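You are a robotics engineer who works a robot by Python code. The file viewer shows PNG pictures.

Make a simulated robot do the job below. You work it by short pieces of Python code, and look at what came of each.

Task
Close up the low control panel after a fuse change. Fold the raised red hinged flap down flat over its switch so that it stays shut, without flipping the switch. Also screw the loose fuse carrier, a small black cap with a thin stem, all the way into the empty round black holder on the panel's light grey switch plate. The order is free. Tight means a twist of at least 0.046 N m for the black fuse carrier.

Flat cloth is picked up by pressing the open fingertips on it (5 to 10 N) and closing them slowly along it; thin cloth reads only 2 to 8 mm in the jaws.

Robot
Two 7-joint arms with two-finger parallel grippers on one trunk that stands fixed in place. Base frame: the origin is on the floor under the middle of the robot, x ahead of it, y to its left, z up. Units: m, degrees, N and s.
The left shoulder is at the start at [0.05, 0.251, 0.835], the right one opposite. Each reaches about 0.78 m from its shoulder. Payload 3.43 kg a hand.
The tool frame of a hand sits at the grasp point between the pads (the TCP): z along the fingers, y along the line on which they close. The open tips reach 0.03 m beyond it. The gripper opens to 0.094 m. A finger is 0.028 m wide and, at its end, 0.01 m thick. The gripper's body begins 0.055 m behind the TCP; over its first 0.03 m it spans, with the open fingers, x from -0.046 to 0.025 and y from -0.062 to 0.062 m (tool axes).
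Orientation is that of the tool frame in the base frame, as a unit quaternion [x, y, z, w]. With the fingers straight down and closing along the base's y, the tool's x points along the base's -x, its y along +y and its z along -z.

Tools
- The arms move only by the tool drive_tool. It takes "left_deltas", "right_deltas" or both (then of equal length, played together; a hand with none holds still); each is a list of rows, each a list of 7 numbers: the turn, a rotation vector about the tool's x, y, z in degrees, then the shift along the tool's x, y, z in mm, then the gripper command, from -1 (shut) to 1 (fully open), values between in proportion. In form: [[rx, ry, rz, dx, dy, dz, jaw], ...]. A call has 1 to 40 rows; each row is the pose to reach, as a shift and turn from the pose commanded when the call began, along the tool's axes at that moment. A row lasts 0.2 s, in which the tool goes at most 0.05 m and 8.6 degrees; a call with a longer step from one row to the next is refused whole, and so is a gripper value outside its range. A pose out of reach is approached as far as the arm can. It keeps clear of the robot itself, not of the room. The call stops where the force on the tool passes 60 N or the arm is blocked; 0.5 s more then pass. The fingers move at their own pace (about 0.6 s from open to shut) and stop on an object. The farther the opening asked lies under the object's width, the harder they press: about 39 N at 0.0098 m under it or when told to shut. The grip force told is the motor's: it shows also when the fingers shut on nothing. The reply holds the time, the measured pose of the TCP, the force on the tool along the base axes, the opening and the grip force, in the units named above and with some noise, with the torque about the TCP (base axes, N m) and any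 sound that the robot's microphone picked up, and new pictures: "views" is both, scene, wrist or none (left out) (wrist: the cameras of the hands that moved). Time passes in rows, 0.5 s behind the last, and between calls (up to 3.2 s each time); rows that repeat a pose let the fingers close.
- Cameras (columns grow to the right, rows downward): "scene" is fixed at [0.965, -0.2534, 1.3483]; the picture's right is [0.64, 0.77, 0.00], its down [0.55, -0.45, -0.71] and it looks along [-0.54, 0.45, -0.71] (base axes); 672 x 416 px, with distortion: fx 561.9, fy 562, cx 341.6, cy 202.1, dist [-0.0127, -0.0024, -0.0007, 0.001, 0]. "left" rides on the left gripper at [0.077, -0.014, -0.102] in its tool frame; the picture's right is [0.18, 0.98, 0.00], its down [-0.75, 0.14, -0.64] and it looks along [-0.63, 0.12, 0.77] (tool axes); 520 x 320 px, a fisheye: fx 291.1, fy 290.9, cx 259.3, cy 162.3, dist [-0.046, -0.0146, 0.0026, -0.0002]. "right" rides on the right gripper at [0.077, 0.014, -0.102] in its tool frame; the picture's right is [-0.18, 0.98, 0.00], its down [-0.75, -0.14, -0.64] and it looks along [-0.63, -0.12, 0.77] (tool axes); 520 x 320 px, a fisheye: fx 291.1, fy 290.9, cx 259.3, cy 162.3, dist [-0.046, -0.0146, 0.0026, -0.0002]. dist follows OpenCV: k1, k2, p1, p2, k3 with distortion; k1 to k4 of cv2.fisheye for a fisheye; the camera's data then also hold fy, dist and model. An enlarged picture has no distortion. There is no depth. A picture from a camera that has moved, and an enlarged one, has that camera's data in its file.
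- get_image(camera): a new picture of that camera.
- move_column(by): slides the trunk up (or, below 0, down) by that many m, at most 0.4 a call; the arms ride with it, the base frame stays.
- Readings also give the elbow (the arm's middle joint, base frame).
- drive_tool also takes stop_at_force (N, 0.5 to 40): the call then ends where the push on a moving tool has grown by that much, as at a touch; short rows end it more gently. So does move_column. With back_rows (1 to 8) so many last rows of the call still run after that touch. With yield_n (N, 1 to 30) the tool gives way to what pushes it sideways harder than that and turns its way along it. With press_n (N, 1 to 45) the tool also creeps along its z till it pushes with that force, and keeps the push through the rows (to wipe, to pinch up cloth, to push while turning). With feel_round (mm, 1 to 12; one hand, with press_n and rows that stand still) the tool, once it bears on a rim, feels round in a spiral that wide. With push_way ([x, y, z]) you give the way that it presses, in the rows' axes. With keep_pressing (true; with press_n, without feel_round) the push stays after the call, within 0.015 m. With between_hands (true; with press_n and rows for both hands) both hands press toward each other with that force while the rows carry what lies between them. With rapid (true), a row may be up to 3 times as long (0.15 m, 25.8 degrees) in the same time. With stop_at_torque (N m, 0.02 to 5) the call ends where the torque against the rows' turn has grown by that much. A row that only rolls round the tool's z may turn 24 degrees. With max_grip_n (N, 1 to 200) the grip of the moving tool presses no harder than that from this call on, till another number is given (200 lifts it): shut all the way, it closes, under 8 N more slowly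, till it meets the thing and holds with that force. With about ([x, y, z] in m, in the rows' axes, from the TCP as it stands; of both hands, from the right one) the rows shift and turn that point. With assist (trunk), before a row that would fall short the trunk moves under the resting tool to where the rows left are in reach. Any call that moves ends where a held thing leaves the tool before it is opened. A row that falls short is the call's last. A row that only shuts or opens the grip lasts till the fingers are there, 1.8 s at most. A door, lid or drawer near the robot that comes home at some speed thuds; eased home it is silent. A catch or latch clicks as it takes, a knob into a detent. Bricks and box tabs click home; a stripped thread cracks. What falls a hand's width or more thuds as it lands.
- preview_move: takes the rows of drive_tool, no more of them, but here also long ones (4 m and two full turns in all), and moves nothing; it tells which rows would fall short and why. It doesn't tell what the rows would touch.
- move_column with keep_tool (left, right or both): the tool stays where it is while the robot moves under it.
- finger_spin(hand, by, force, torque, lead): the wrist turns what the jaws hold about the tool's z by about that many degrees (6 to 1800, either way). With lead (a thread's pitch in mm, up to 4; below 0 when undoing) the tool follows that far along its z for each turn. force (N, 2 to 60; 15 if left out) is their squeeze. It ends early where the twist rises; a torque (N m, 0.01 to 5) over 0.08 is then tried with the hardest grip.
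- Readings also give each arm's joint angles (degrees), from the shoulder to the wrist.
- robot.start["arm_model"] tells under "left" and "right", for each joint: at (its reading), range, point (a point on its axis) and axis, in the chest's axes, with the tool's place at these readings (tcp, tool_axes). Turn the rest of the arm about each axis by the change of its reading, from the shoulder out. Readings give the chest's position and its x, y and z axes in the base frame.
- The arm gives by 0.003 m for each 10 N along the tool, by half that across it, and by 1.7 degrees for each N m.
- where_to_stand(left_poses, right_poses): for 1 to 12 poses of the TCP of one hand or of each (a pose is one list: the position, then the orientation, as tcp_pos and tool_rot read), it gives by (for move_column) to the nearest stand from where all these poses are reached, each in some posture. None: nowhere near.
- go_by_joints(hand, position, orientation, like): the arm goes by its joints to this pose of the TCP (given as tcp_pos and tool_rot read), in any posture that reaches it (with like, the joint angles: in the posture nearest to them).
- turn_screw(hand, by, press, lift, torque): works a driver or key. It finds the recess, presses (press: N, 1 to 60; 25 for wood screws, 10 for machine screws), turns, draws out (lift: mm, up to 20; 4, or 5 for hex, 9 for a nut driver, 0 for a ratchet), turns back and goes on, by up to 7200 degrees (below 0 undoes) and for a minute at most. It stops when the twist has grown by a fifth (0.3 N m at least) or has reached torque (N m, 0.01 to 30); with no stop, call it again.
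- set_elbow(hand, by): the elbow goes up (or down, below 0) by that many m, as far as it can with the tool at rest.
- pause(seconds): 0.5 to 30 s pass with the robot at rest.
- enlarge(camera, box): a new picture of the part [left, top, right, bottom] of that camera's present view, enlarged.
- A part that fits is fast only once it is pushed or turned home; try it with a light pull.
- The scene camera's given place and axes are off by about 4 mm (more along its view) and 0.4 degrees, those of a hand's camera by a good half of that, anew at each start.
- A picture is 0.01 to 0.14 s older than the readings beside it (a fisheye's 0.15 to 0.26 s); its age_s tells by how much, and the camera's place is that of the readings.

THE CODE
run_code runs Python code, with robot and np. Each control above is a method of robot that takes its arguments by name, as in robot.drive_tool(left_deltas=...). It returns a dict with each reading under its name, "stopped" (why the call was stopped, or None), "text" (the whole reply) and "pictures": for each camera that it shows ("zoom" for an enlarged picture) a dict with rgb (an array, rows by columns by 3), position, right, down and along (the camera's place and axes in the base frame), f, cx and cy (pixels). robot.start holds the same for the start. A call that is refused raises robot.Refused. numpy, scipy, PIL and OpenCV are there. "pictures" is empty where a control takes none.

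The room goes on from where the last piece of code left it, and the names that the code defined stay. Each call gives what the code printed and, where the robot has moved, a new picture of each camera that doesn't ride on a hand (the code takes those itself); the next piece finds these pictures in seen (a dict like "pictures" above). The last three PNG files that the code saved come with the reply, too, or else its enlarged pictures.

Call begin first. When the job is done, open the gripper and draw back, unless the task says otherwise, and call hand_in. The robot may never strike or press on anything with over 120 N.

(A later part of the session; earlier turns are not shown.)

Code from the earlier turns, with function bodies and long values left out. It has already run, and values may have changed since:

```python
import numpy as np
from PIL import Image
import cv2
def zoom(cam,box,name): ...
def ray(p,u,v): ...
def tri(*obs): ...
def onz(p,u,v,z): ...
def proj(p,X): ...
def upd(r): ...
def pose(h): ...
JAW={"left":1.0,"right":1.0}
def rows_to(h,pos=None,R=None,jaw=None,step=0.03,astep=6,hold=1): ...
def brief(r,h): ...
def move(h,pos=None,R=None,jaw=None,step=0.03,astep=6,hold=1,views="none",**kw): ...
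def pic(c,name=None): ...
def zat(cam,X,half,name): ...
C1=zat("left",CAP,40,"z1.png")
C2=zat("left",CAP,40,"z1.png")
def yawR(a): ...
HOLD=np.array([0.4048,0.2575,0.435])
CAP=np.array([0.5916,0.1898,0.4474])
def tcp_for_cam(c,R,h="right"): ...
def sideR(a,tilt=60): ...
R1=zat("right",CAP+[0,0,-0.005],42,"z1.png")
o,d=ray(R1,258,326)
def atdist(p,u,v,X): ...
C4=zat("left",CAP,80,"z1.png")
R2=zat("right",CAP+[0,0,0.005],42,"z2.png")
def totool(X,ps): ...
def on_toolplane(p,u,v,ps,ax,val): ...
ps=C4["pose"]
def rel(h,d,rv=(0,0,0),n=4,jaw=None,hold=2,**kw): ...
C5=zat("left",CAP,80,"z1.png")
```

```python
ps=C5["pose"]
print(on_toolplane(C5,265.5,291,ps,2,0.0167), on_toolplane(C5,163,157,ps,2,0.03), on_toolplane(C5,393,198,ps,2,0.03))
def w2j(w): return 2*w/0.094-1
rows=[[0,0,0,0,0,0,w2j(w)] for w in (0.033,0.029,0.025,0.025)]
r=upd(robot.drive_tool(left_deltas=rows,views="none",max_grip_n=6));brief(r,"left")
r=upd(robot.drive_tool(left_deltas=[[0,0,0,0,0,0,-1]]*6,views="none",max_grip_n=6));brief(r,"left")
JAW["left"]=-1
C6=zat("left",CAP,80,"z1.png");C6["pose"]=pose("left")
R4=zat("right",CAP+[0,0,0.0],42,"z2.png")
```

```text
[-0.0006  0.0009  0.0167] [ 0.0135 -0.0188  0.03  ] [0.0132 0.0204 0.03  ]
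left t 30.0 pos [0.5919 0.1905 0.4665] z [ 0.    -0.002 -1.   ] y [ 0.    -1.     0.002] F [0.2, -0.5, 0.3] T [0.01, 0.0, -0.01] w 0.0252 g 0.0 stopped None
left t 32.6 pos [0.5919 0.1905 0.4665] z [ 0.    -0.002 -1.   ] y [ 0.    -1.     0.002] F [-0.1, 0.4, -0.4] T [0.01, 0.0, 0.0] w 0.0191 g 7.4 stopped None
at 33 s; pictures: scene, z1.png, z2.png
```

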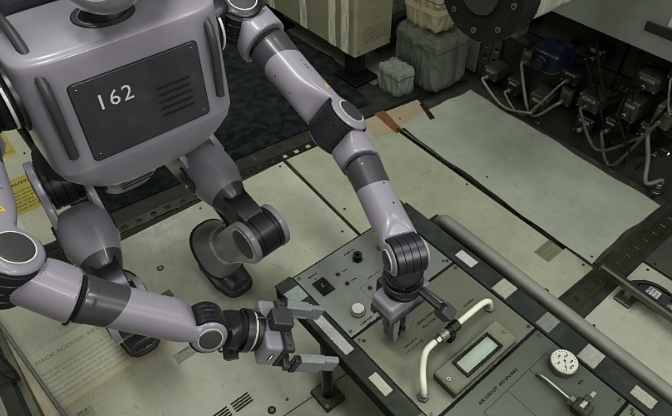

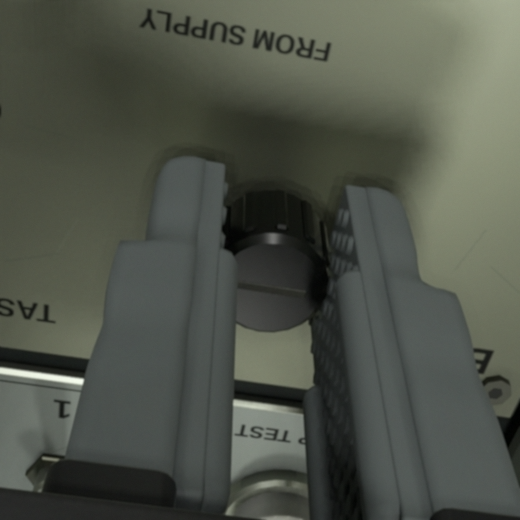

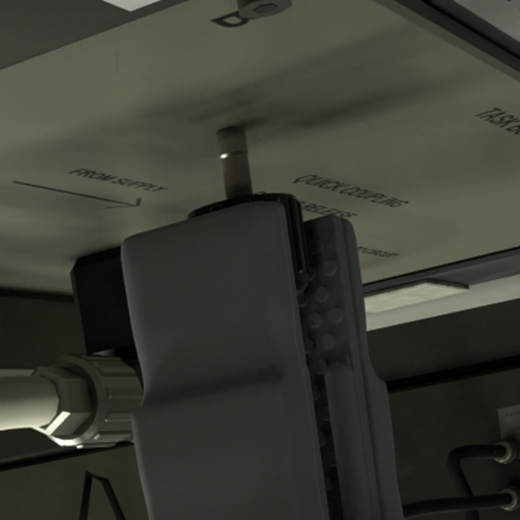

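```python
r=upd(robot.drive_tool(left_deltas=[[0,0,0,0,0,0,-1]]*3,views="none",max_grip_n=20));brief(r,"left")
r=rel("left",[0,0,-30],n=6,hold=3)
r=upd(robot.pause(seconds=1.0));brief(r,"left")
p=pic("left");p0,R0=pose("left")
CT=R0.inv().apply(p["position"]-p0); CR=np.array([R0.inv().apply(p[k]) for k in ("right","down","along")])
print(CT,CR)
C7=zat("left",CAP+[0,0,0.03],80,"z1.png");C7["pose"]=pose("left")
R5=zat("right",CAP+[0,0,0.025],42,"z2.png")
```

```text
left t 33.3 pos [0.5919 0.1905 0.4665] z [ 0.    -0.002 -1.   ] y [ 0.    -1.     0.002] F [0.9, 0.6, 0.2] T [0.04, 0.0, 0.02] w 0.0186 g 17.2 stopped None
left t 35.2 pos [0.5903 0.1909 0.4966] z [ 0.    -0.002 -1.   ] y [ 0.002 -1.     0.002] F [-0.5, -0.3, 0.3] T [0.02, -0.01, 0.01] w 0.0186 g 18.2 stopped None
left t 36.2 pos [0.5903 0.1907 0.4965] z [ 0.    -0.002 -1.   ] y [ 0.    -1.     0.002] F [0.9, 0.0, -0.2] T [-0.02, -0.01, 0.0] w 0.0186 g 17.8 stopped None
[ 0.0772 -0.0149 -0.1034] [[ 0.1834  0.983   0.0006]
 [-0.7531  0.1409 -0.6426]
 [-0.6318  0.1175  0.7661]]
at 36 s; pictures: scene, z1.png, z2.png
```

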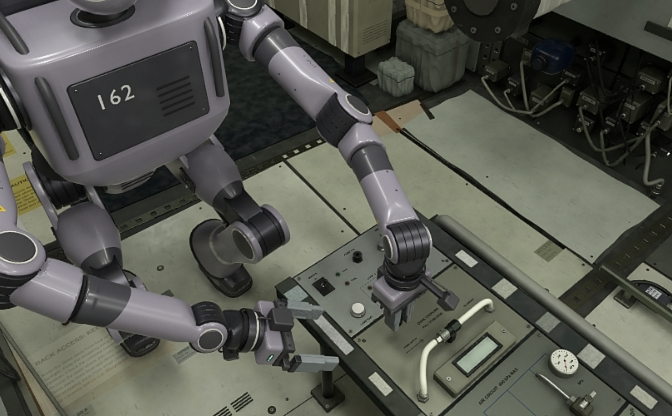

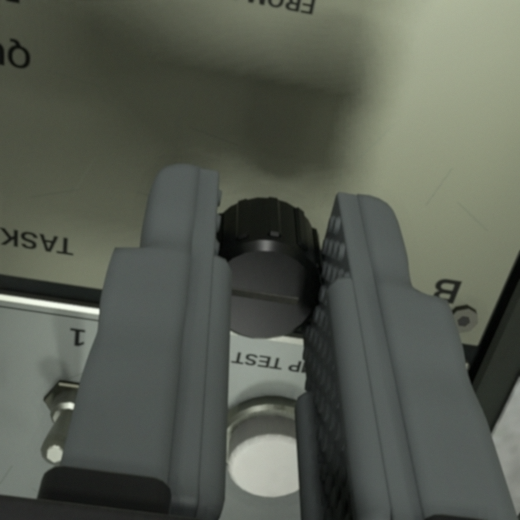

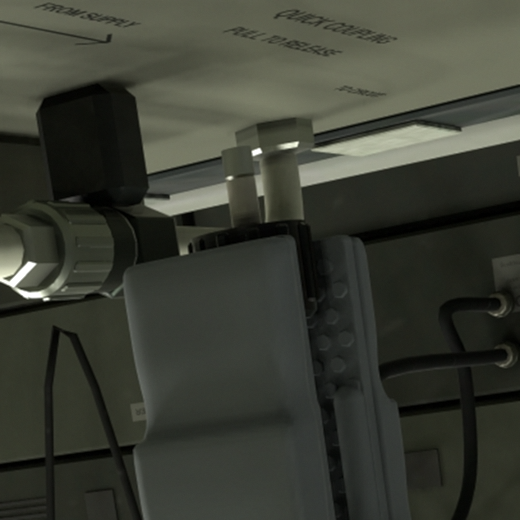

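```python
move("left",[0.59,0.19,0.535],yawR(180))
move("left",[HOLD[0],HOLD[1],0.535],yawR(180))
R=sideR(6); t=tcp_for_cam([0.435,-0.05,0.485],R);print(t)
print(robot.preview_move(right_deltas=rows_to("right",t,R))["text"])
move("right",t,R,hold=2)
move("left",[HOLD[0],HOLD[1],0.495],yawR(180),step=0.01,hold=3)
r=upd(robot.pause(seconds=1.0));brief(r,"left")
L1=zat("left",HOLD+[0,0,0.012],70,"z1.png");L1["pose"]=pose("left")
R6=zat("right",HOLD+[0,0,0.01],42,"z2.png")
```

```text
left t 37.2 pos [0.5896 0.1906 0.5361] z [ 0.    -0.002 -1.   ] y [ 0.002 -1.     0.002] F [-0.5, -0.7, 0.7] T [0.01, 0.01, -0.04] w 0.0186 g 17.6 stopped None
left t 39.2 pos [0.4054 0.2583 0.5346] z [ 0.     0.004 -1.   ] y [-0.002 -1.    -0.004] F [0.5, -0.1, 0.2] T [-0.03, 0.01, -0.01] w 0.0186 g 18.8 stopped None
[0.4357 0.0776 0.5007]
every row is in reach
right t 41.0 pos [0.4372 0.0765 0.5004] z [-0.0899  0.8639 -0.4957] y [-0.9947 -0.1032  0.0005] F [-0.5, -0.7, 0.2] T [0.01, -0.07, 0.01] w 0.094 g 0.1 stopped None
left t 42.5 pos [0.4055 0.257  0.4946] z [ 0.     0.004 -1.   ] y [-0.002 -1.    -0.004] F [0.3, 0.4, 0.6] T [0.02, -0.01, 0.0] w 0.0186 g 17.8 stopped None
left t 43.5 pos [0.4055 0.2571 0.4948] z [ 0.     0.006 -1.   ] y [-0.002 -1.    -0.006] F [0.8, -0.4, -0.1] T [-0.03, 0.0, 0.0] w 0.0186 g 18.0 stopped None
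at 44 s; pictures: scene, z1.png, z2.png
```

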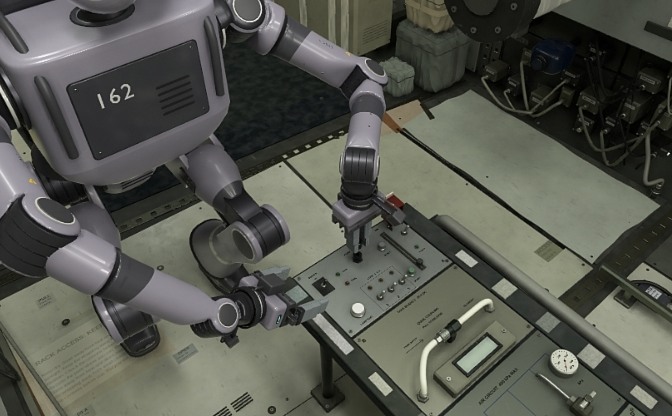

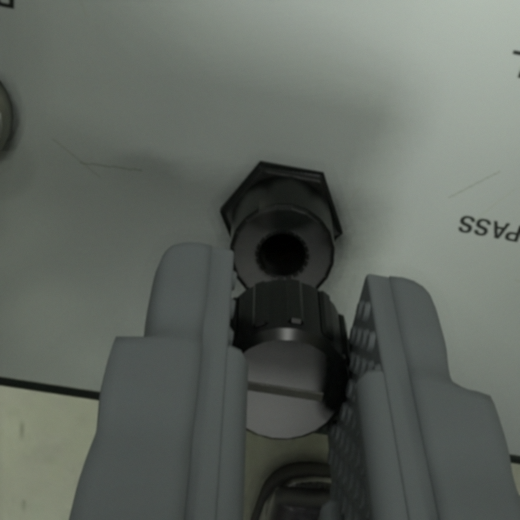

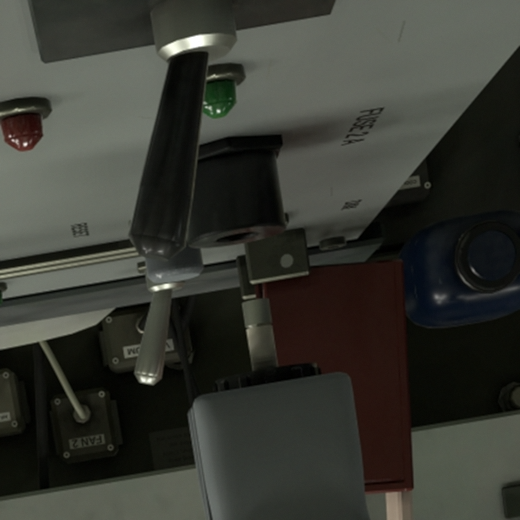

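```python
R=sideR(0); t=tcp_for_cam([0.402,-0.05,0.495],R);print(t)
move("right",t,R,hold=3)
upd(robot.pause(seconds=0.5))
R7=zat("right",HOLD+[0,0,0.01],36,"z2.png")
ps=L1["pose"]
print("cap top",on_toolplane(L1,290,391,ps,2,0.0167))
for z in (0.435,0.4375): print("hole",totool(onz(L1,282,255,z),ps),onz(L1,282,255,z))
```

```text
[0.416  0.0768 0.5107]
right t 44.5 pos [0.4147 0.0765 0.509 ] z [-0.0032  0.8684 -0.4959] y [-1.     -0.0026  0.0017] F [0.4, 0.4, 0.5] T [-0.02, 0.03, 0.04] w 0.094 g 0.1 stopped None
cap top [-0.0009  0.004   0.0167]
hole [-0.0003  0.0033  0.0598] [0.4052 0.2542 0.435 ]
hole [0.0009 0.003  0.0573] [0.4064 0.2544 0.4375]
at 45 s; pictures: scene, z2.png
```

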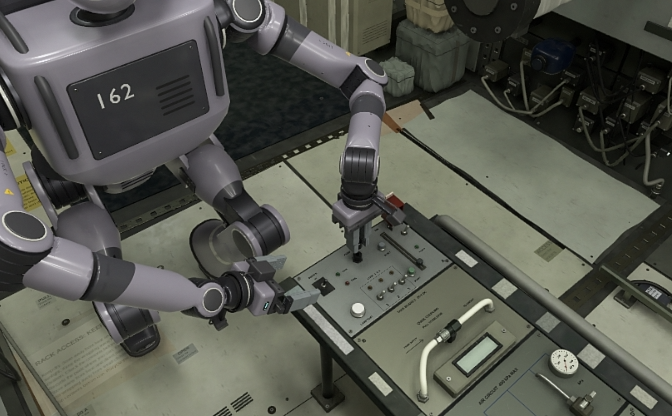

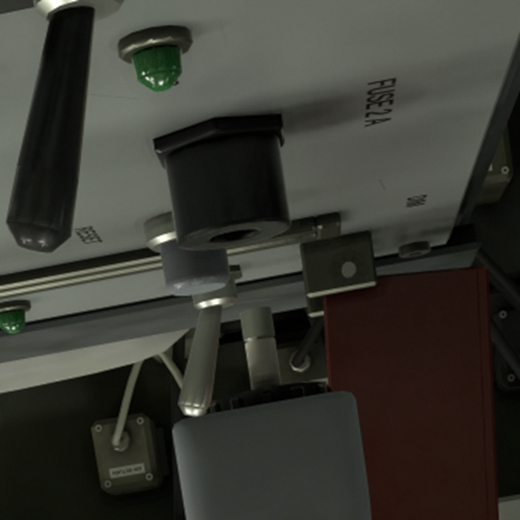

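```python
def ony(p,u,v,y):
    o,d=ray(p,u,v);return o+d*(y-o[1])/d[1]
for n,uv in dict(hole=(234,235.5),holderL=(177,243),holderR=(290,227),tip=(255,310),root=(265,387),capL=(216,403),capR=(329,387),holeL=(208,239),holeR=(260,232)).items(): print(n,ony(R7,*uv,0.2575))
```

```text
hole [0.4074 0.2575 0.4369]
holderL [0.4168 0.2575 0.4363]
holderR [0.3981 0.2575 0.4372]
tip [0.4058 0.2575 0.449 ]
root [0.406  0.2575 0.4614]
capL [0.4145 0.2575 0.4626]
capR [0.3956 0.2575 0.4632]
holeL [0.4117 0.2575 0.4366]
holeR [0.4031 0.2575 0.4371]
at 45 s; pictures: none, as the robot has not moved
```

```python
r=rel("left",[1.6,-1.0,9],n=5,hold=3,stop_at_force=4)
r=upd(robot.pause(seconds=1.0));brief(r,"left")
L2=zat("left",HOLD+[0,0,0.008],55,"z1.png");L2["pose"]=pose("left")
R8=zat("right",HOLD+[0,0,0.01],36,"z2.png")
```

```text
left t 46.8 pos [0.4055 0.2573 0.4851] z [ 0.     0.004 -1.   ] y [-0.002 -1.    -0.004] F [0.0, 0.4, -0.8] T [0.0, 0.01, 0.02] w 0.0186 g 17.7 stopped None
left t 47.8 pos [0.4055 0.2573 0.4852] z [ 0.     0.004 -1.   ] y [-0.002 -1.    -0.004] F [-0.2, 0.4, 0.6] T [0.02, 0.02, -0.01] w 0.0186 g 18.0 stopped None
at 48 s; pictures: scene, z1.png, z2.png
```

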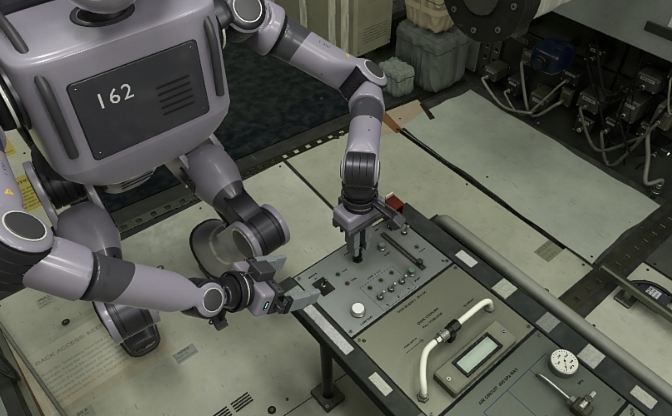

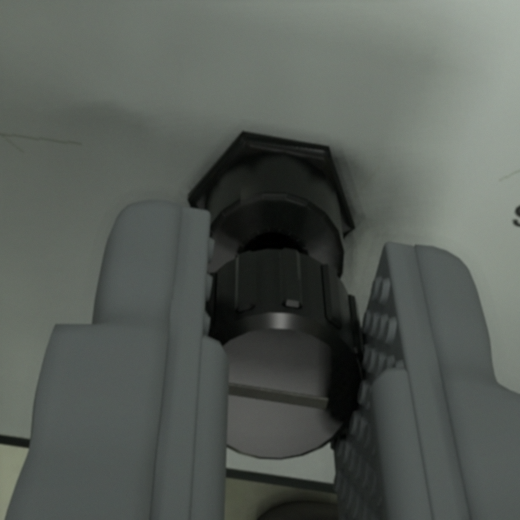

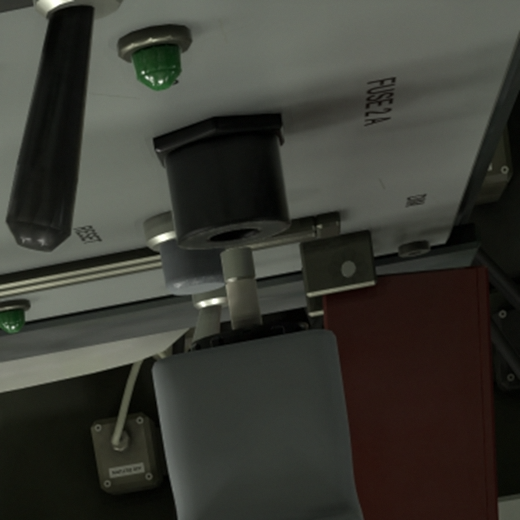

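```python
ps=L2["pose"]
print("cap top",on_toolplane(L2,281,392,ps,2,0.0167))
print("hole",on_toolplane(L2,275,261,ps,2,0.049))
print(ony(R8,236,251,0.2575),ony(R8,234,235.5,0.2575))
r=rel("left",[0,0,7],n=10,hold=3,stop_at_force=3)
print(r["text"])
L3=zat("left",HOLD+[0,0,0.008],55,"z1.png");L3["pose"]=pose("left")
R9=zat("right",HOLD+[0,0,0.01],36,"z2.png")
```

```text
cap top [-0.0006  0.0022  0.0167]
hole [-0.0014  0.0021  0.049 ]
[0.4074 0.2575 0.4394] [0.4073 0.2575 0.4369]
left t 50.6 pos [0.4067 0.2583 0.4778] z [ 0.     0.004 -1.   ] y [-0.002 -1.    -0.004] F [-0.3, 0.6, 0.0] T [0.01, 0.0, 0.02] w 0.0186 g 18.5 stopped None
t: 50.6
left_tcp_pos: [0.4067, 0.2583, 0.4778]
left_tool_rot: [1.0, -0.001, 0.0, -0.002]
left_wrist_force: [-0.3, 0.6, 0.0]
left_mean force: [-0.04, -0.14, -0.1]
left_wrist_torque: [0.01, 0.0, 0.02]
left_grip_width: 0.0186
left_gripper_force: 18.5
left_joint angles: [36.6, 45.1, -52.6, 103.6, -125.1, 92.9, 45.4]
left_elbow: [0.1914, 0.4497, 0.6682]
right_tcp_pos: [0.4147, 0.0765, 0.5091]
right_tool_rot: [0.612, -0.611, -0.356, -0.354]
right_wrist_force: [0.4, 0.1, -0.3]
right_mean force: [0.08, 0.31, 0.12]
right_wrist_torque: [0.0, -0.03, 0.01]
right_grip_width: 0.094
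right_gripper_force: 0.1
right_joint angles: [86.7, 8.8, -134.0, 83.8, -130.9, -18.7, -146.3]
right_elbow: [0.3424, -0.2814, 0.8054]
left joints allow a turn about the tool's z of: [220.0, -150.0]
trunk travel left (down, up): [-0.05, 0.382]
chest position: [-0.0002, -0.0002, 0.8362]
chest axes: [[1.0, 0.0, 0.0], [0.0, 1.0, 0.0], [0.0, 0.0, 1.0]]
at 51 s; pictures: scene, z1.png, z2.png
```

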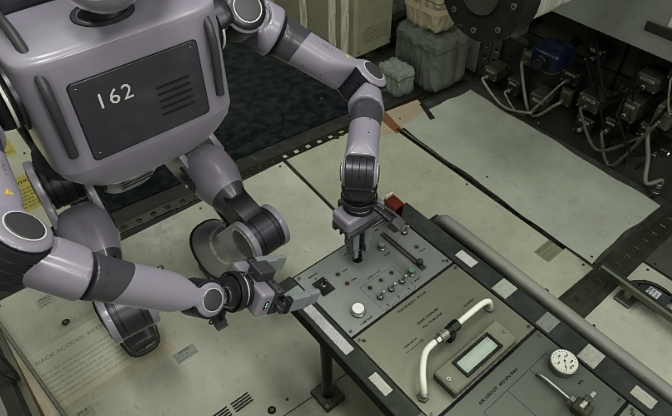

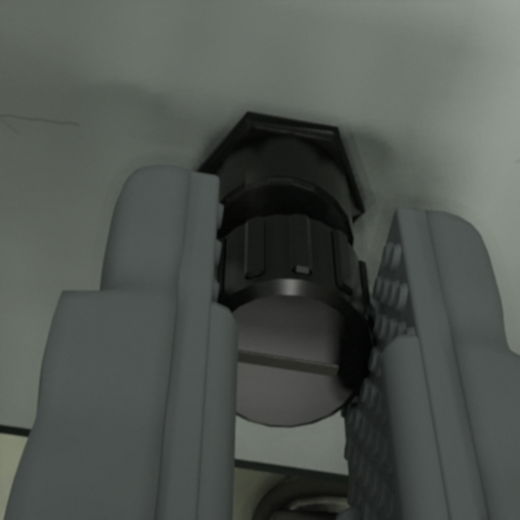

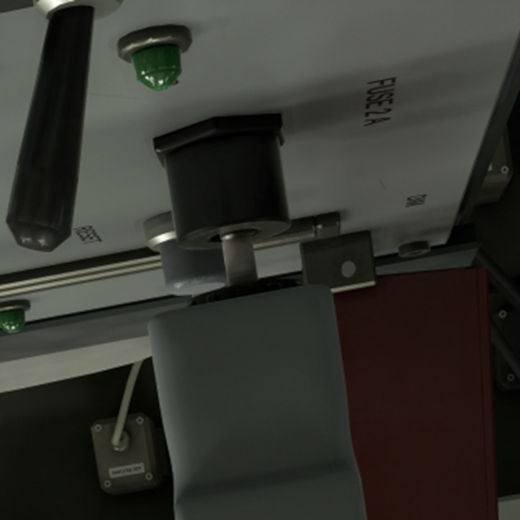

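```python
def mf(r,h="left"): print("   meanF",r.get(h+"_mean force"), [l for l in r["text"].splitlines() if not l.split(":")[0].startswith(("left_","right_","t","chest"))])
r=rel("left",[0,0,11],n=22,hold=3,stop_at_force=3);mf(r)
r=upd(robot.pause(seconds=1.0));brief(r,"left");mf(r)
L4=zat("left",HOLD+[0,0,0.008],55,"z1.png");L4["pose"]=pose("left")
R10=zat("right",HOLD+[0,0,0.01],36,"z2.png")
```

```text
left t 55.0 pos [0.4069 0.2576 0.4706] z [ 0.002  0.004 -1.   ] y [-0.002 -1.    -0.004] F [0.1, 0.6, 1.1] T [-0.02, -0.04, 0.02] w 0.0186 g 18.0 stopped stopped in row 19 (left hand): the force on the tool changed by as much as was asked; the commanded pose now lies on the row's line, as far along as the tool got
   meanF None ["left joints allow a turn about the tool's z of: [220.0, -160.0]", "stopped in row 19 (left hand): the force on the tool changed by as much as was asked; the commanded pose now lies on the row's line, as far along as the tool got"]
left t 56.0 pos [0.4069 0.2576 0.4706] z [ 0.002  0.004 -1.   ] y [-0.002 -1.    -0.004] F [0.0, -0.3, -0.2] T [-0.04, -0.02, -0.01] w 0.0186 g 17.3 stopped None
   meanF [-0.42, -0.21, -0.25] []
at 56 s; pictures: scene, z1.png, z2.png
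```

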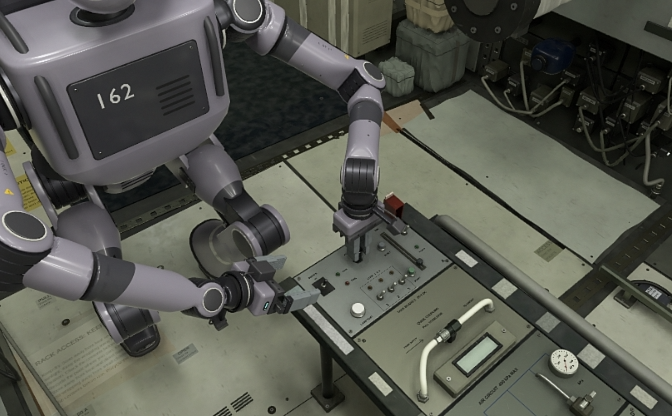

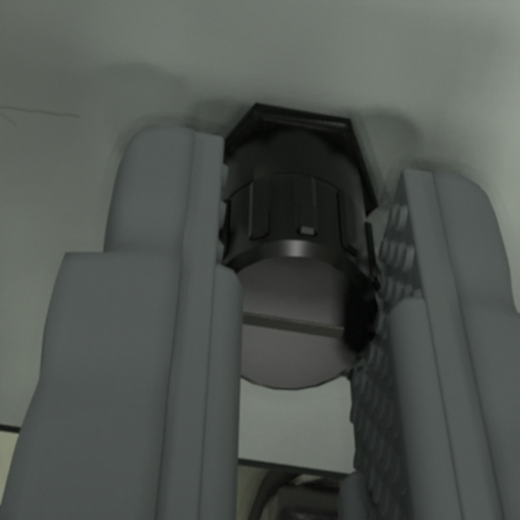

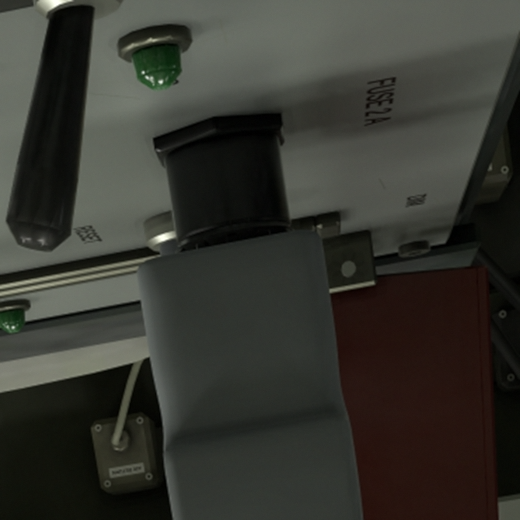

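```python
r=upd(robot.drive_tool(left_deltas=[[0,0,0,0,0,0,-1]]*4,views="none",max_grip_n=10,press_n=3));brief(r,"left");mf(r)
rows=[[0,0,5.0*k,0,0,0,-1] for k in range(1,19)]+[[0,0,90.0,0,0,0,-1]]*2
r=upd(robot.drive_tool(left_deltas=rows,views="none",press_n=3,stop_at_torque=0.07));brief(r,"left");mf(r)
L5=zat("left",HOLD+[0,0,0.008],55,"z1.png");L5["pose"]=pose("left")
R11=zat("right",HOLD+[0,0,0.01],36,"z2.png")
```

```text
left t 57.0 pos [0.4069 0.2576 0.4706] z [ 0.002  0.004 -1.   ] y [-0.002 -1.    -0.004] F [-0.8, 0.9, 2.6] T [-0.01, 0.04, 0.02] w 0.0189 g 11.9 stopped None
   meanF [-1.44, 0.29, 3.44] ["left joints allow a turn about the tool's z of: [220.0, -160.0]"]
left t 62.0 pos [0.405  0.2561 0.47  ] z [-0.0028 -0.0028 -1.    ] y [-1.     -0.0028  0.0028] F [-1.2, -0.6, 2.5] T [0.02, -0.01, 0.01] w 0.0189 g 12.4 stopped None
   meanF [-2.31, -0.83, 2.33] ["left joints allow a turn about the tool's z of: [130.0, -250.0]"]
at 62 s; pictures: scene, z1.png, z2.png
```

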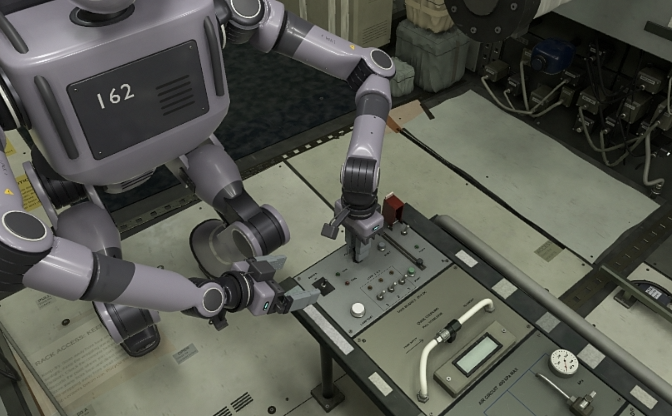

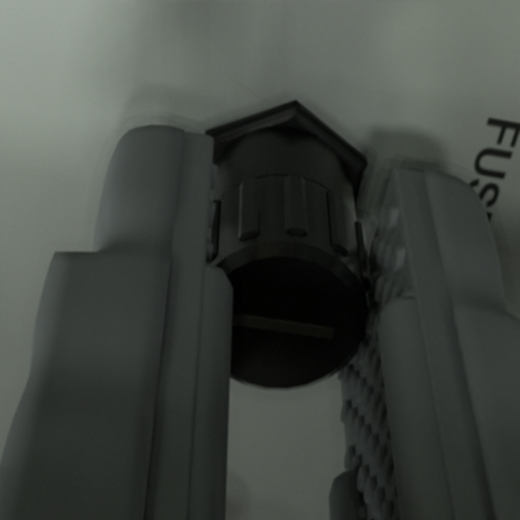

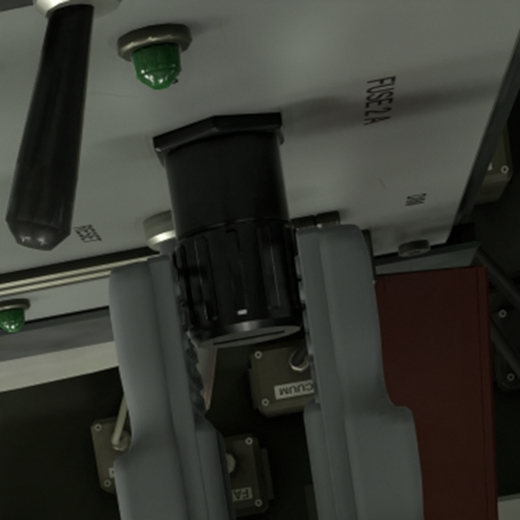

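```python
def bright(p,name,box=None,g=0.5,s=2):
    a=p["rgb"].astype(float)/255
    if box: a=a[box[1]:box[3],box[0]:box[2]]
    a=(a**g*255).astype(np.uint8)
    Image.fromarray(a).resize((a.shape[1]*s,a.shape[0]*s),Image.BICUBIC).save(name)
bright(R11,"z1.png",[140,100,340,380],g=0.45,s=3)
bright(R7,"z2.png",[140,100,340,380],g=0.45,s=3)
print(ony(R11,256,337,0.2575))
```

```text
[0.4061 0.2575 0.4535]
at 62 s; pictures: z1.png, z2.png
```

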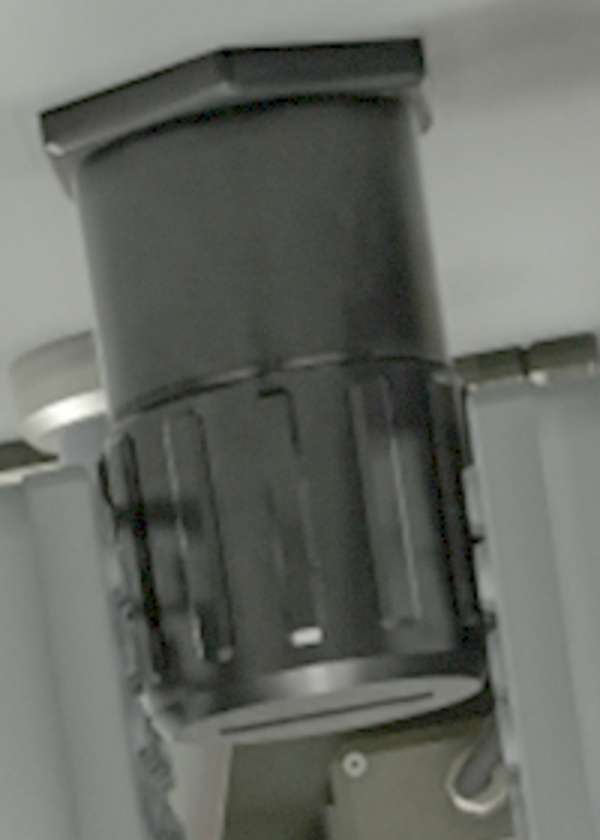

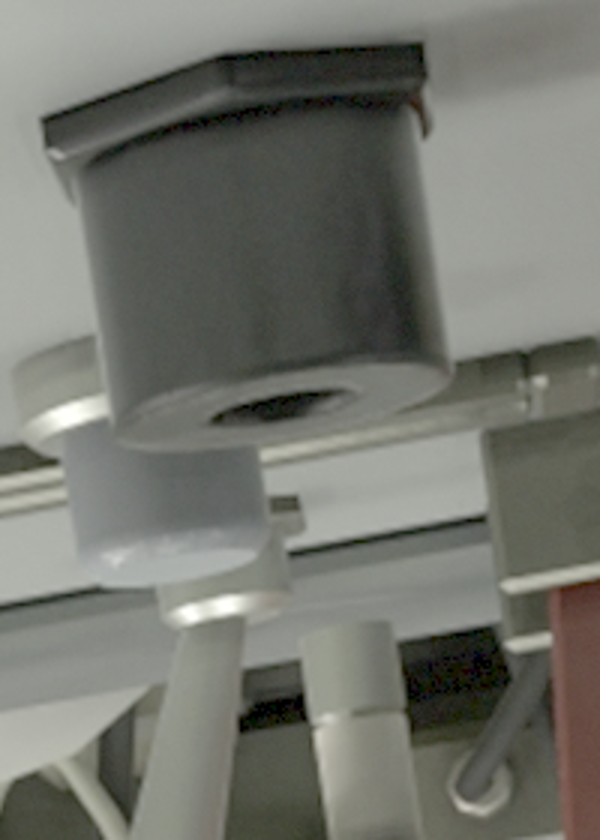

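```python
def tq(n=10,h="left"):
    T=[];F=[]
    for i in range(n):
        r=upd(robot.pause(seconds=0.5));T.append(r[h+"_wrist_torque"]);F.append(r[h+"_mean force"])
    T=np.array(T);print("T mean",T.mean(0),"sd",T.std(0),"F",np.mean(F,0));return T.mean(0)
tq(10)
rows=[[0,0,3.0*k,0,0,0,-1] for k in range(1,39)]+[[0,0,114.0,0,0,0,-1]]*2
r=upd(robot.drive_tool(left_deltas=rows,views="none",press_n=3,stop_at_torque=0.06));brief(r,"left");mf(r)
tq(10)
L6=zat("left",HOLD+[0,0,0.008],55,"z1.png");L6["pose"]=pose("left")
R12=zat("right",HOLD+[0,0,0.01],36,"z2.png");bright(R12,"z2.png",[140,100,340,380],g=0.45,s=3)
```

```text
T mean [0.01  0.017 0.009] sd [0.0179 0.0269 0.0259] F [-2.197 -1.363  2.612]
left t 68.0 pos [0.4048 0.2562 0.4698] z [ 0.0014  0.0014 -1.    ] y [-0.9997  0.0255 -0.0014] F [0.1, -1.3, -0.7] T [0.04, -0.03, -0.04] w 0.0189 g 12.3 stopped stopped in row 2 (left hand): the torque grew by the amount asked; the commanded pose is now the measured one
   meanF None ["left joints allow a turn about the tool's z of: [130.0, -250.0]", 'stopped in row 2 (left hand): the torque grew by the amount asked; the commanded pose is now the measured one']
T mean [ 0.03  -0.035 -0.049] sd [0.0214 0.0238 0.0197] F [-0.153  0.309 -0.241]
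at 73 s; pictures: scene, z1.png, z2.png
```

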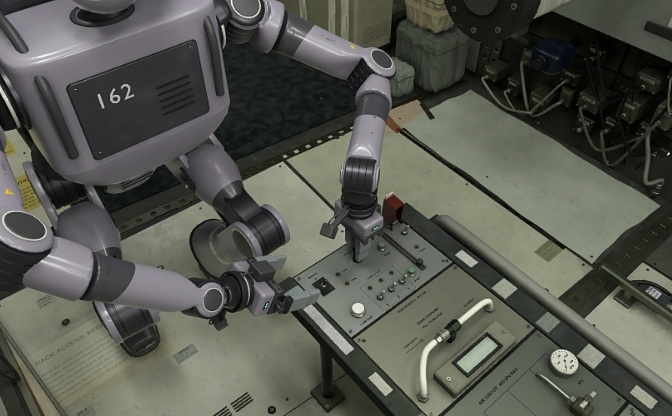

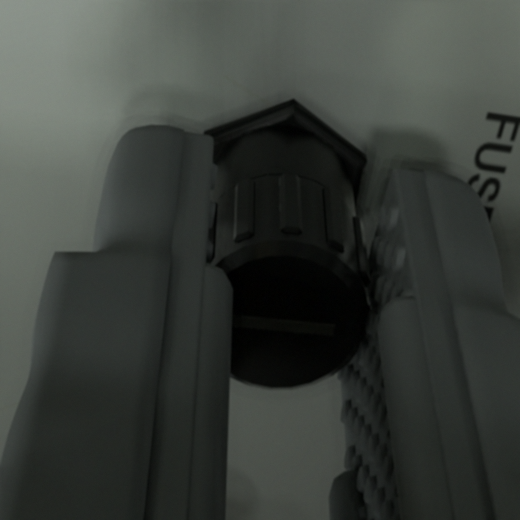

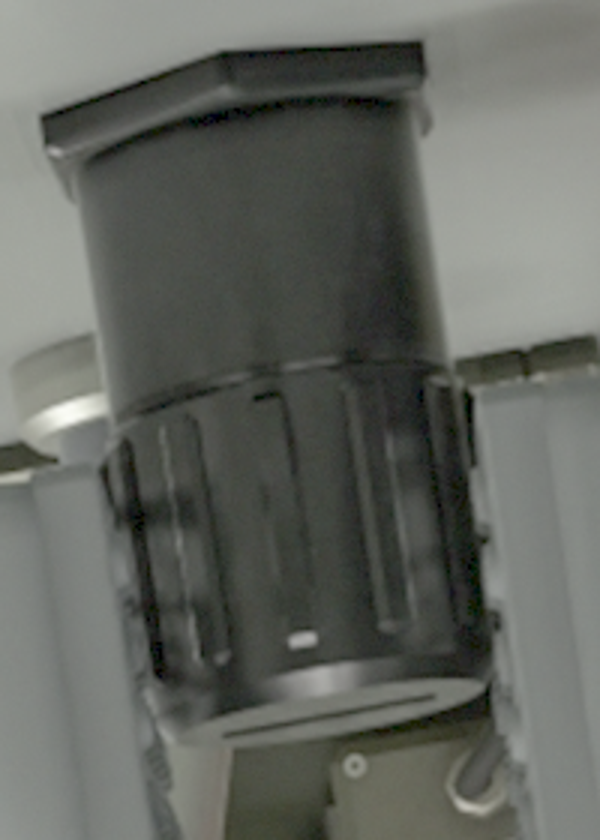

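```python
def yawnow(h="left"):
    y=pose(h)[1].apply([0,1,0]);return np.degrees(np.arctan2(y[1],y[0]))%360-90
ims=[]
def crop(p,box=(140,180,340,380),g=0.45): 
    a=p["rgb"][box[1]:box[3],box[0]:box[2]].astype(float)/255
    return cv2.resize((a**g*255).astype(np.uint8),None,fx=1.5,fy=1.5,interpolation=cv2.INTER_CUBIC)
for i in range(3):
    r=upd(robot.drive_tool(left_deltas=[[0,0,1.0,0,0,0,-1],[0,0,2.0,0,0,0,-1]],views="none"));brief(r,"left")
    T=tq(10);print("yaw",yawnow())
    ims.append(crop(zat("right",HOLD+[0,0,0.01],36,"tmp.png")))
    if T[2]>0.05: break
Image.fromarray(np.hstack([crop(R12)]+ims)).save("z1.png")
```

```text
left t 73.8 pos [0.4049 0.2562 0.4698] z [-0.0029 -0.0028 -1.    ] y [-0.9987  0.0509  0.0028] F [-1.0, 0.5, 2.5] T [0.03, -0.05, 0.01] w 0.0189 g 12.5 stopped None
T mean [ 0.021 -0.007  0.034] sd [0.0239 0.0228 0.0284] F [-0.926  0.027  2.595]
yaw 86.92096544294103
left t 79.5 pos [0.4048 0.2561 0.4698] z [-0.0044 -0.0041 -1.    ] y [-0.9961  0.0877  0.0041] F [-0.1, 0.0, 3.8] T [-0.03, 0.04, 0.14] w 0.0189 g 13.0 stopped None
T mean [0.006 0.015 0.088] sd [0.0143 0.0143 0.0227] F [-0.585 -0.068  2.699]
yaw 84.80917495770285
at 85 s; pictures: scene, tmp.png, z1.png
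```

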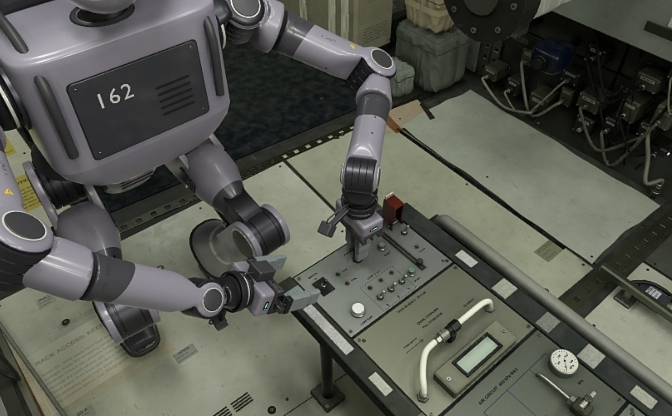

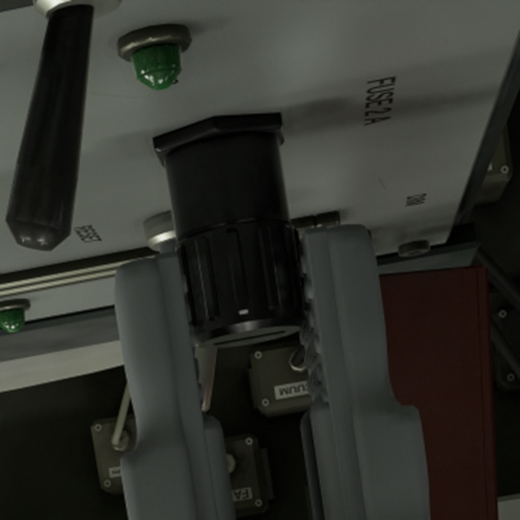

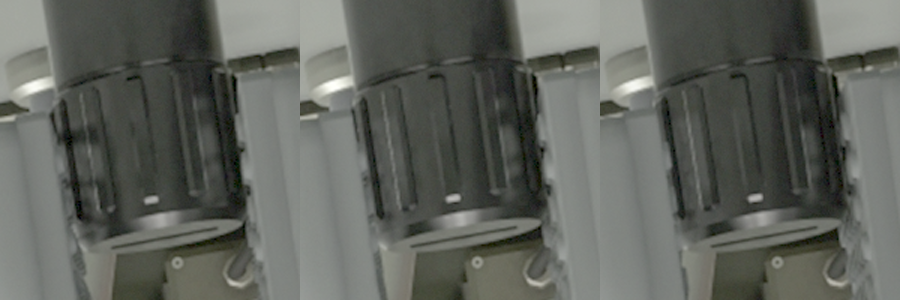

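```python
def overlay(p,circles,box,name,s=4,g=0.45):
    a=p["rgb"][box[1]:box[3],box[0]:box[2]].astype(float)/255
    a=cv2.resize((a**g*255).astype(np.uint8),None,fx=s,fy=s,interpolation=cv2.INTER_CUBIC)
    for c,rad,col in circles:
        for t in np.linspace(0,2*np.pi,40,endpoint=False):
            u,v=proj(p,np.array(c)+rad*np.array([np.cos(t),np.sin(t),0]))
            cv2.circle(a,(int((u+0.5-box[0])*s),int((v+0.5-box[1])*s)),1,col,-1)
    Image.fromarray(a).save(name)
c=atdist(R2,246,270,CAP);print(c)
overlay(R2,[(c,0.0087,(255,0,0)),(c-[0,0,0.015],0.0097,(0,255,0)),(c-[0,0,0.029],0.0025,(0,255,255))],[150,80,330,300],"z1.png")
R13=zat("right",HOLD+[0,0,0.01],26,"tmp.png")
c=ony(R11,256,337,0.2575);h=ony(R7,234,235.5,0.2575)
overlay(R11,[(c,0.0087,(255,0,0)),(c-[0,0,0.015],0.0097,(0,255,0)),(h,0.0094,(0,255,255))],[150,150,330,370],"z2.png")
bright(R13,"z3.png",g=0.45,s=2)
```

```text
[0.5926 0.1893 0.4498]
at 85 s; pictures: tmp.png, z2.png, z3.png
```

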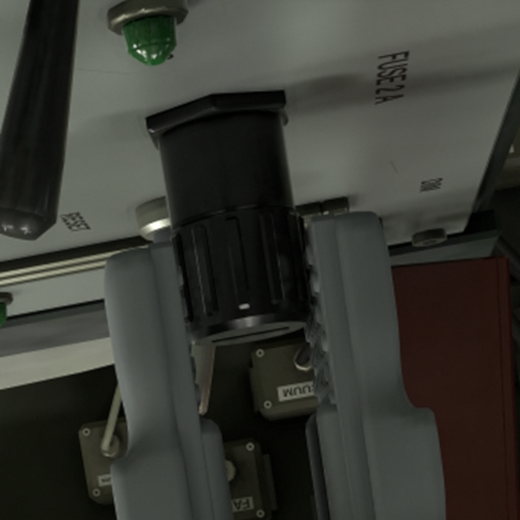

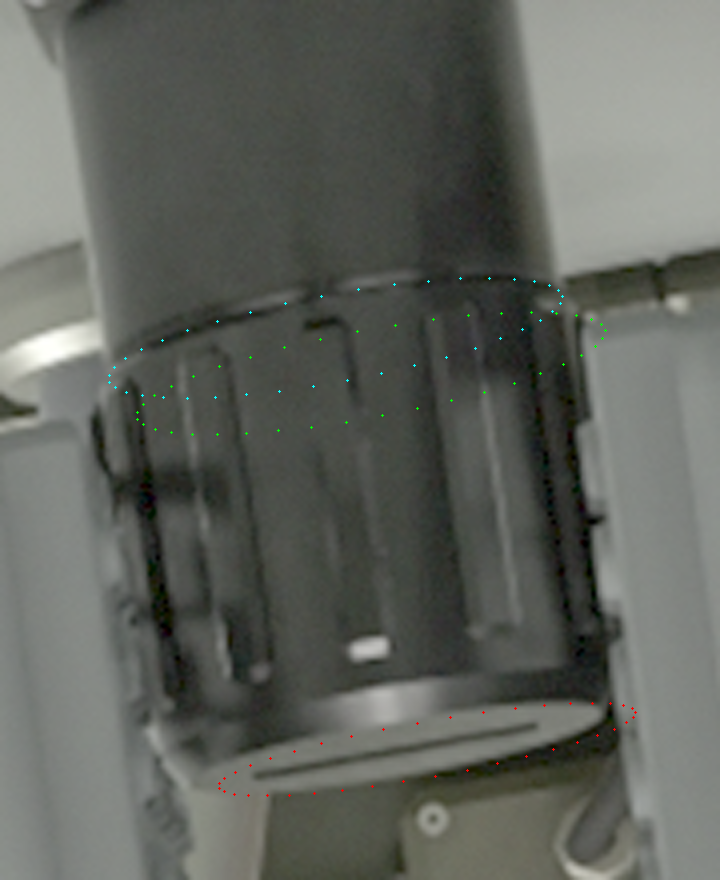

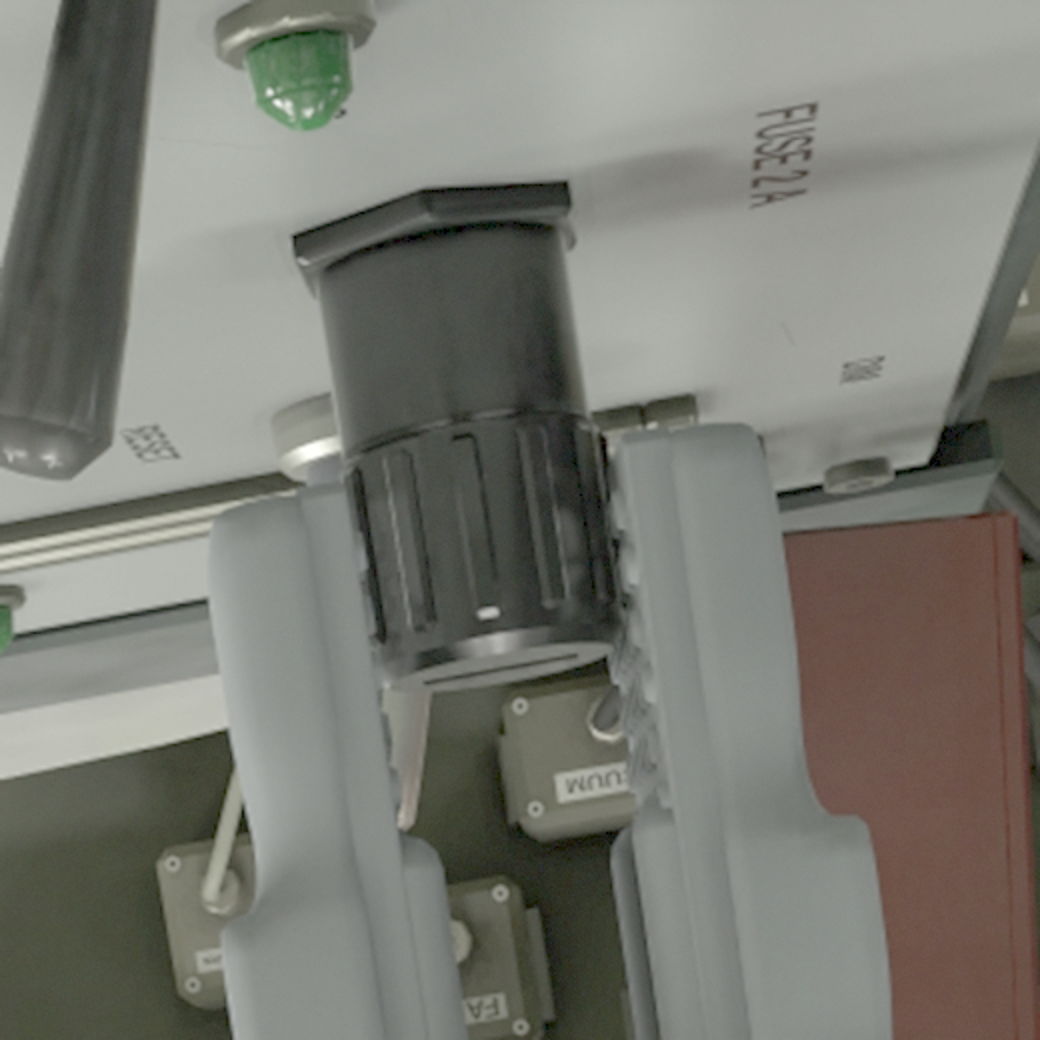

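View /workdir/runs/start0/z1.png

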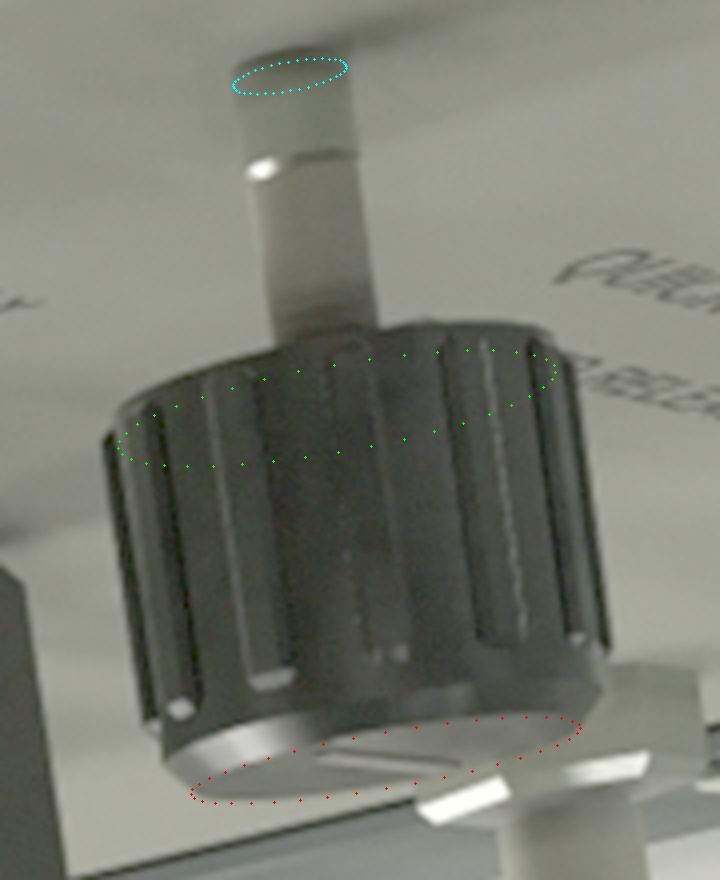

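```python
R=sideR(0,72); t=tcp_for_cam([0.398,-0.055,0.442],R);print(t)
print(robot.preview_move(right_deltas=rows_to("right",t,R))["text"])
move("right",t,R,step=0.01,astep=3,hold=3)
tq(10)
R14=zat("right",HOLD+[0,0,0.005],26,"tmp.png");print(R14["position"])
bright(R14,"z3.png",[110,110,410,410],g=0.45,s=3)
```

```text
[0.412  0.0658 0.4837]
every row is in reach
right t 86.0 pos [0.4118 0.066  0.4842] z [ 0.0031  0.9504 -0.3111] y [-1.      0.0028 -0.0015] F [-0.5, -0.5, 0.1] T [-0.02, -0.01, 0.01] w 0.094 g 0.1 stopped None
T mean [ 0.01  -0.003  0.075] sd [0.0134 0.0155 0.0196] F [-0.313 -0.09   2.901]
[ 0.3954 -0.0549  0.4414]
at 91 s; pictures: scene, tmp.png, z3.png
```

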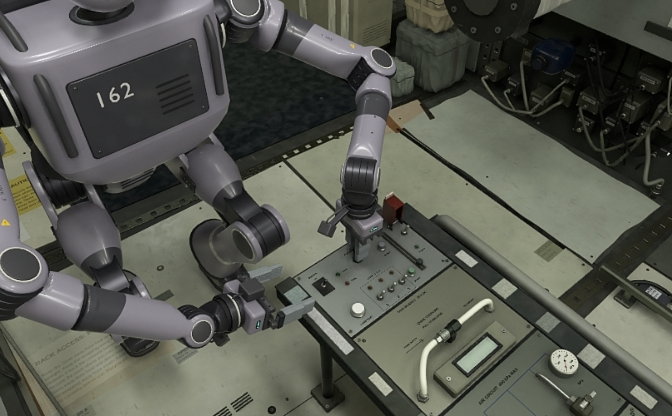

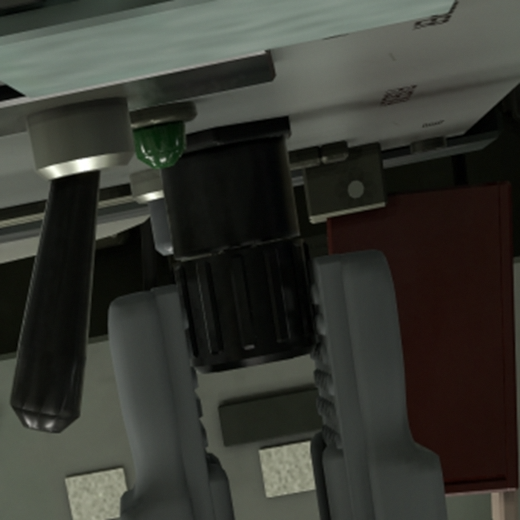

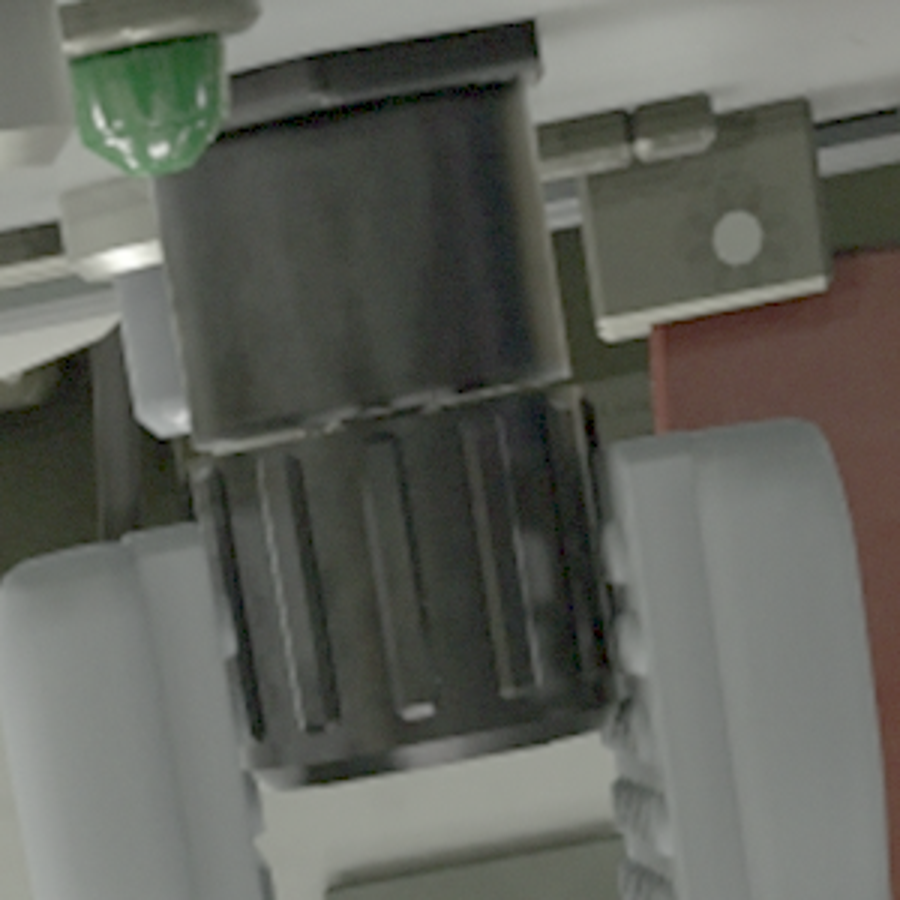

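```python
def side(box=(150,200,350,400),g=0.45,s=1.5):
    p=zat("right",HOLD+[0,0,0.005],26,"tmp.png")
    a=p["rgb"][box[1]:box[3],box[0]:box[2]].astype(float)/255
    return cv2.resize((a**g*255).astype(np.uint8),None,fx=s,fy=s,interpolation=cv2.INTER_CUBIC)
def turn(a,per=2.0,dz=0.0,**kw):
    n=int(max(1,np.ceil(abs(a)/per)))
    rows=[[0,0,float(a*k/n),0,0,float(dz*k/n),-1] for k in range(1,n+1)]
    r=upd(robot.drive_tool(left_deltas=rows,views="none",**kw))
    print("turn",a,"yaw %.1f"%yawnow(),"pos",r["left_tcp_pos"],"F",r["left_wrist_force"],"T",r["left_wrist_torque"],r["stopped"],[l for l in r["text"].splitlines() if "sound" in l or "heard" in l])
    return r
ims=[side()]
for a in (-4,-4,-6,-10,-20):
    turn(a);tq(8);ims.append(side())
Image.fromarray(np.vstack([np.hstack(ims[:3]),np.hstack(ims[3:])])).save("z1.png")
```

```text
turn -4 yaw 88.7 pos [0.4049, 0.2561, 0.4698] F [-0.5, 1.2, 0.2] T [-0.02, -0.03, -0.04] None []
T mean [-0.0062 -0.0188 -0.0413] sd [0.0099 0.0196 0.0237] F [-0.1738  0.155  -0.0113]
turn -4 yaw 92.8 pos [0.4049, 0.2561, 0.4698] F [-0.2, 0.3, 0.6] T [-0.01, 0.01, -0.04] None []
T mean [ 0.0063 -0.0163 -0.0125] sd [0.018  0.0132 0.013 ] F [ 0.075  -0.0112 -0.0675]
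turn -6 yaw 98.6 pos [0.405, 0.2562, 0.4699] F [0.0, 0.7, -0.6] T [0.0, 0.01, -0.02] None []
T mean [ 0.0138 -0.0125  0.0025] sd [0.0165 0.0205 0.0139] F [0.2225 0.0225 0.1788]
turn -10 yaw 109.0 pos [0.4051, 0.2562, 0.4699] F [1.5, 1.3, 0.0] T [0.09, -0.1, -0.01] None []
T mean [ 0.0975 -0.0887  0.0088] sd [0.0185 0.0127 0.0162] F [ 1.6863  1.9788 -0.0437]
turn -20 yaw 128.7 pos [0.4051, 0.2563, 0.47] F [3.5, 1.1, -1.2] T [0.05, -0.04, -0.02] None []
T mean [ 0.0187 -0.0787 -0.0063] sd [0.0169 0.0267 0.0158] F [ 3.6863  1.0638 -0.6687]
at 118 s; pictures: scene, tmp.png, z1.png
```

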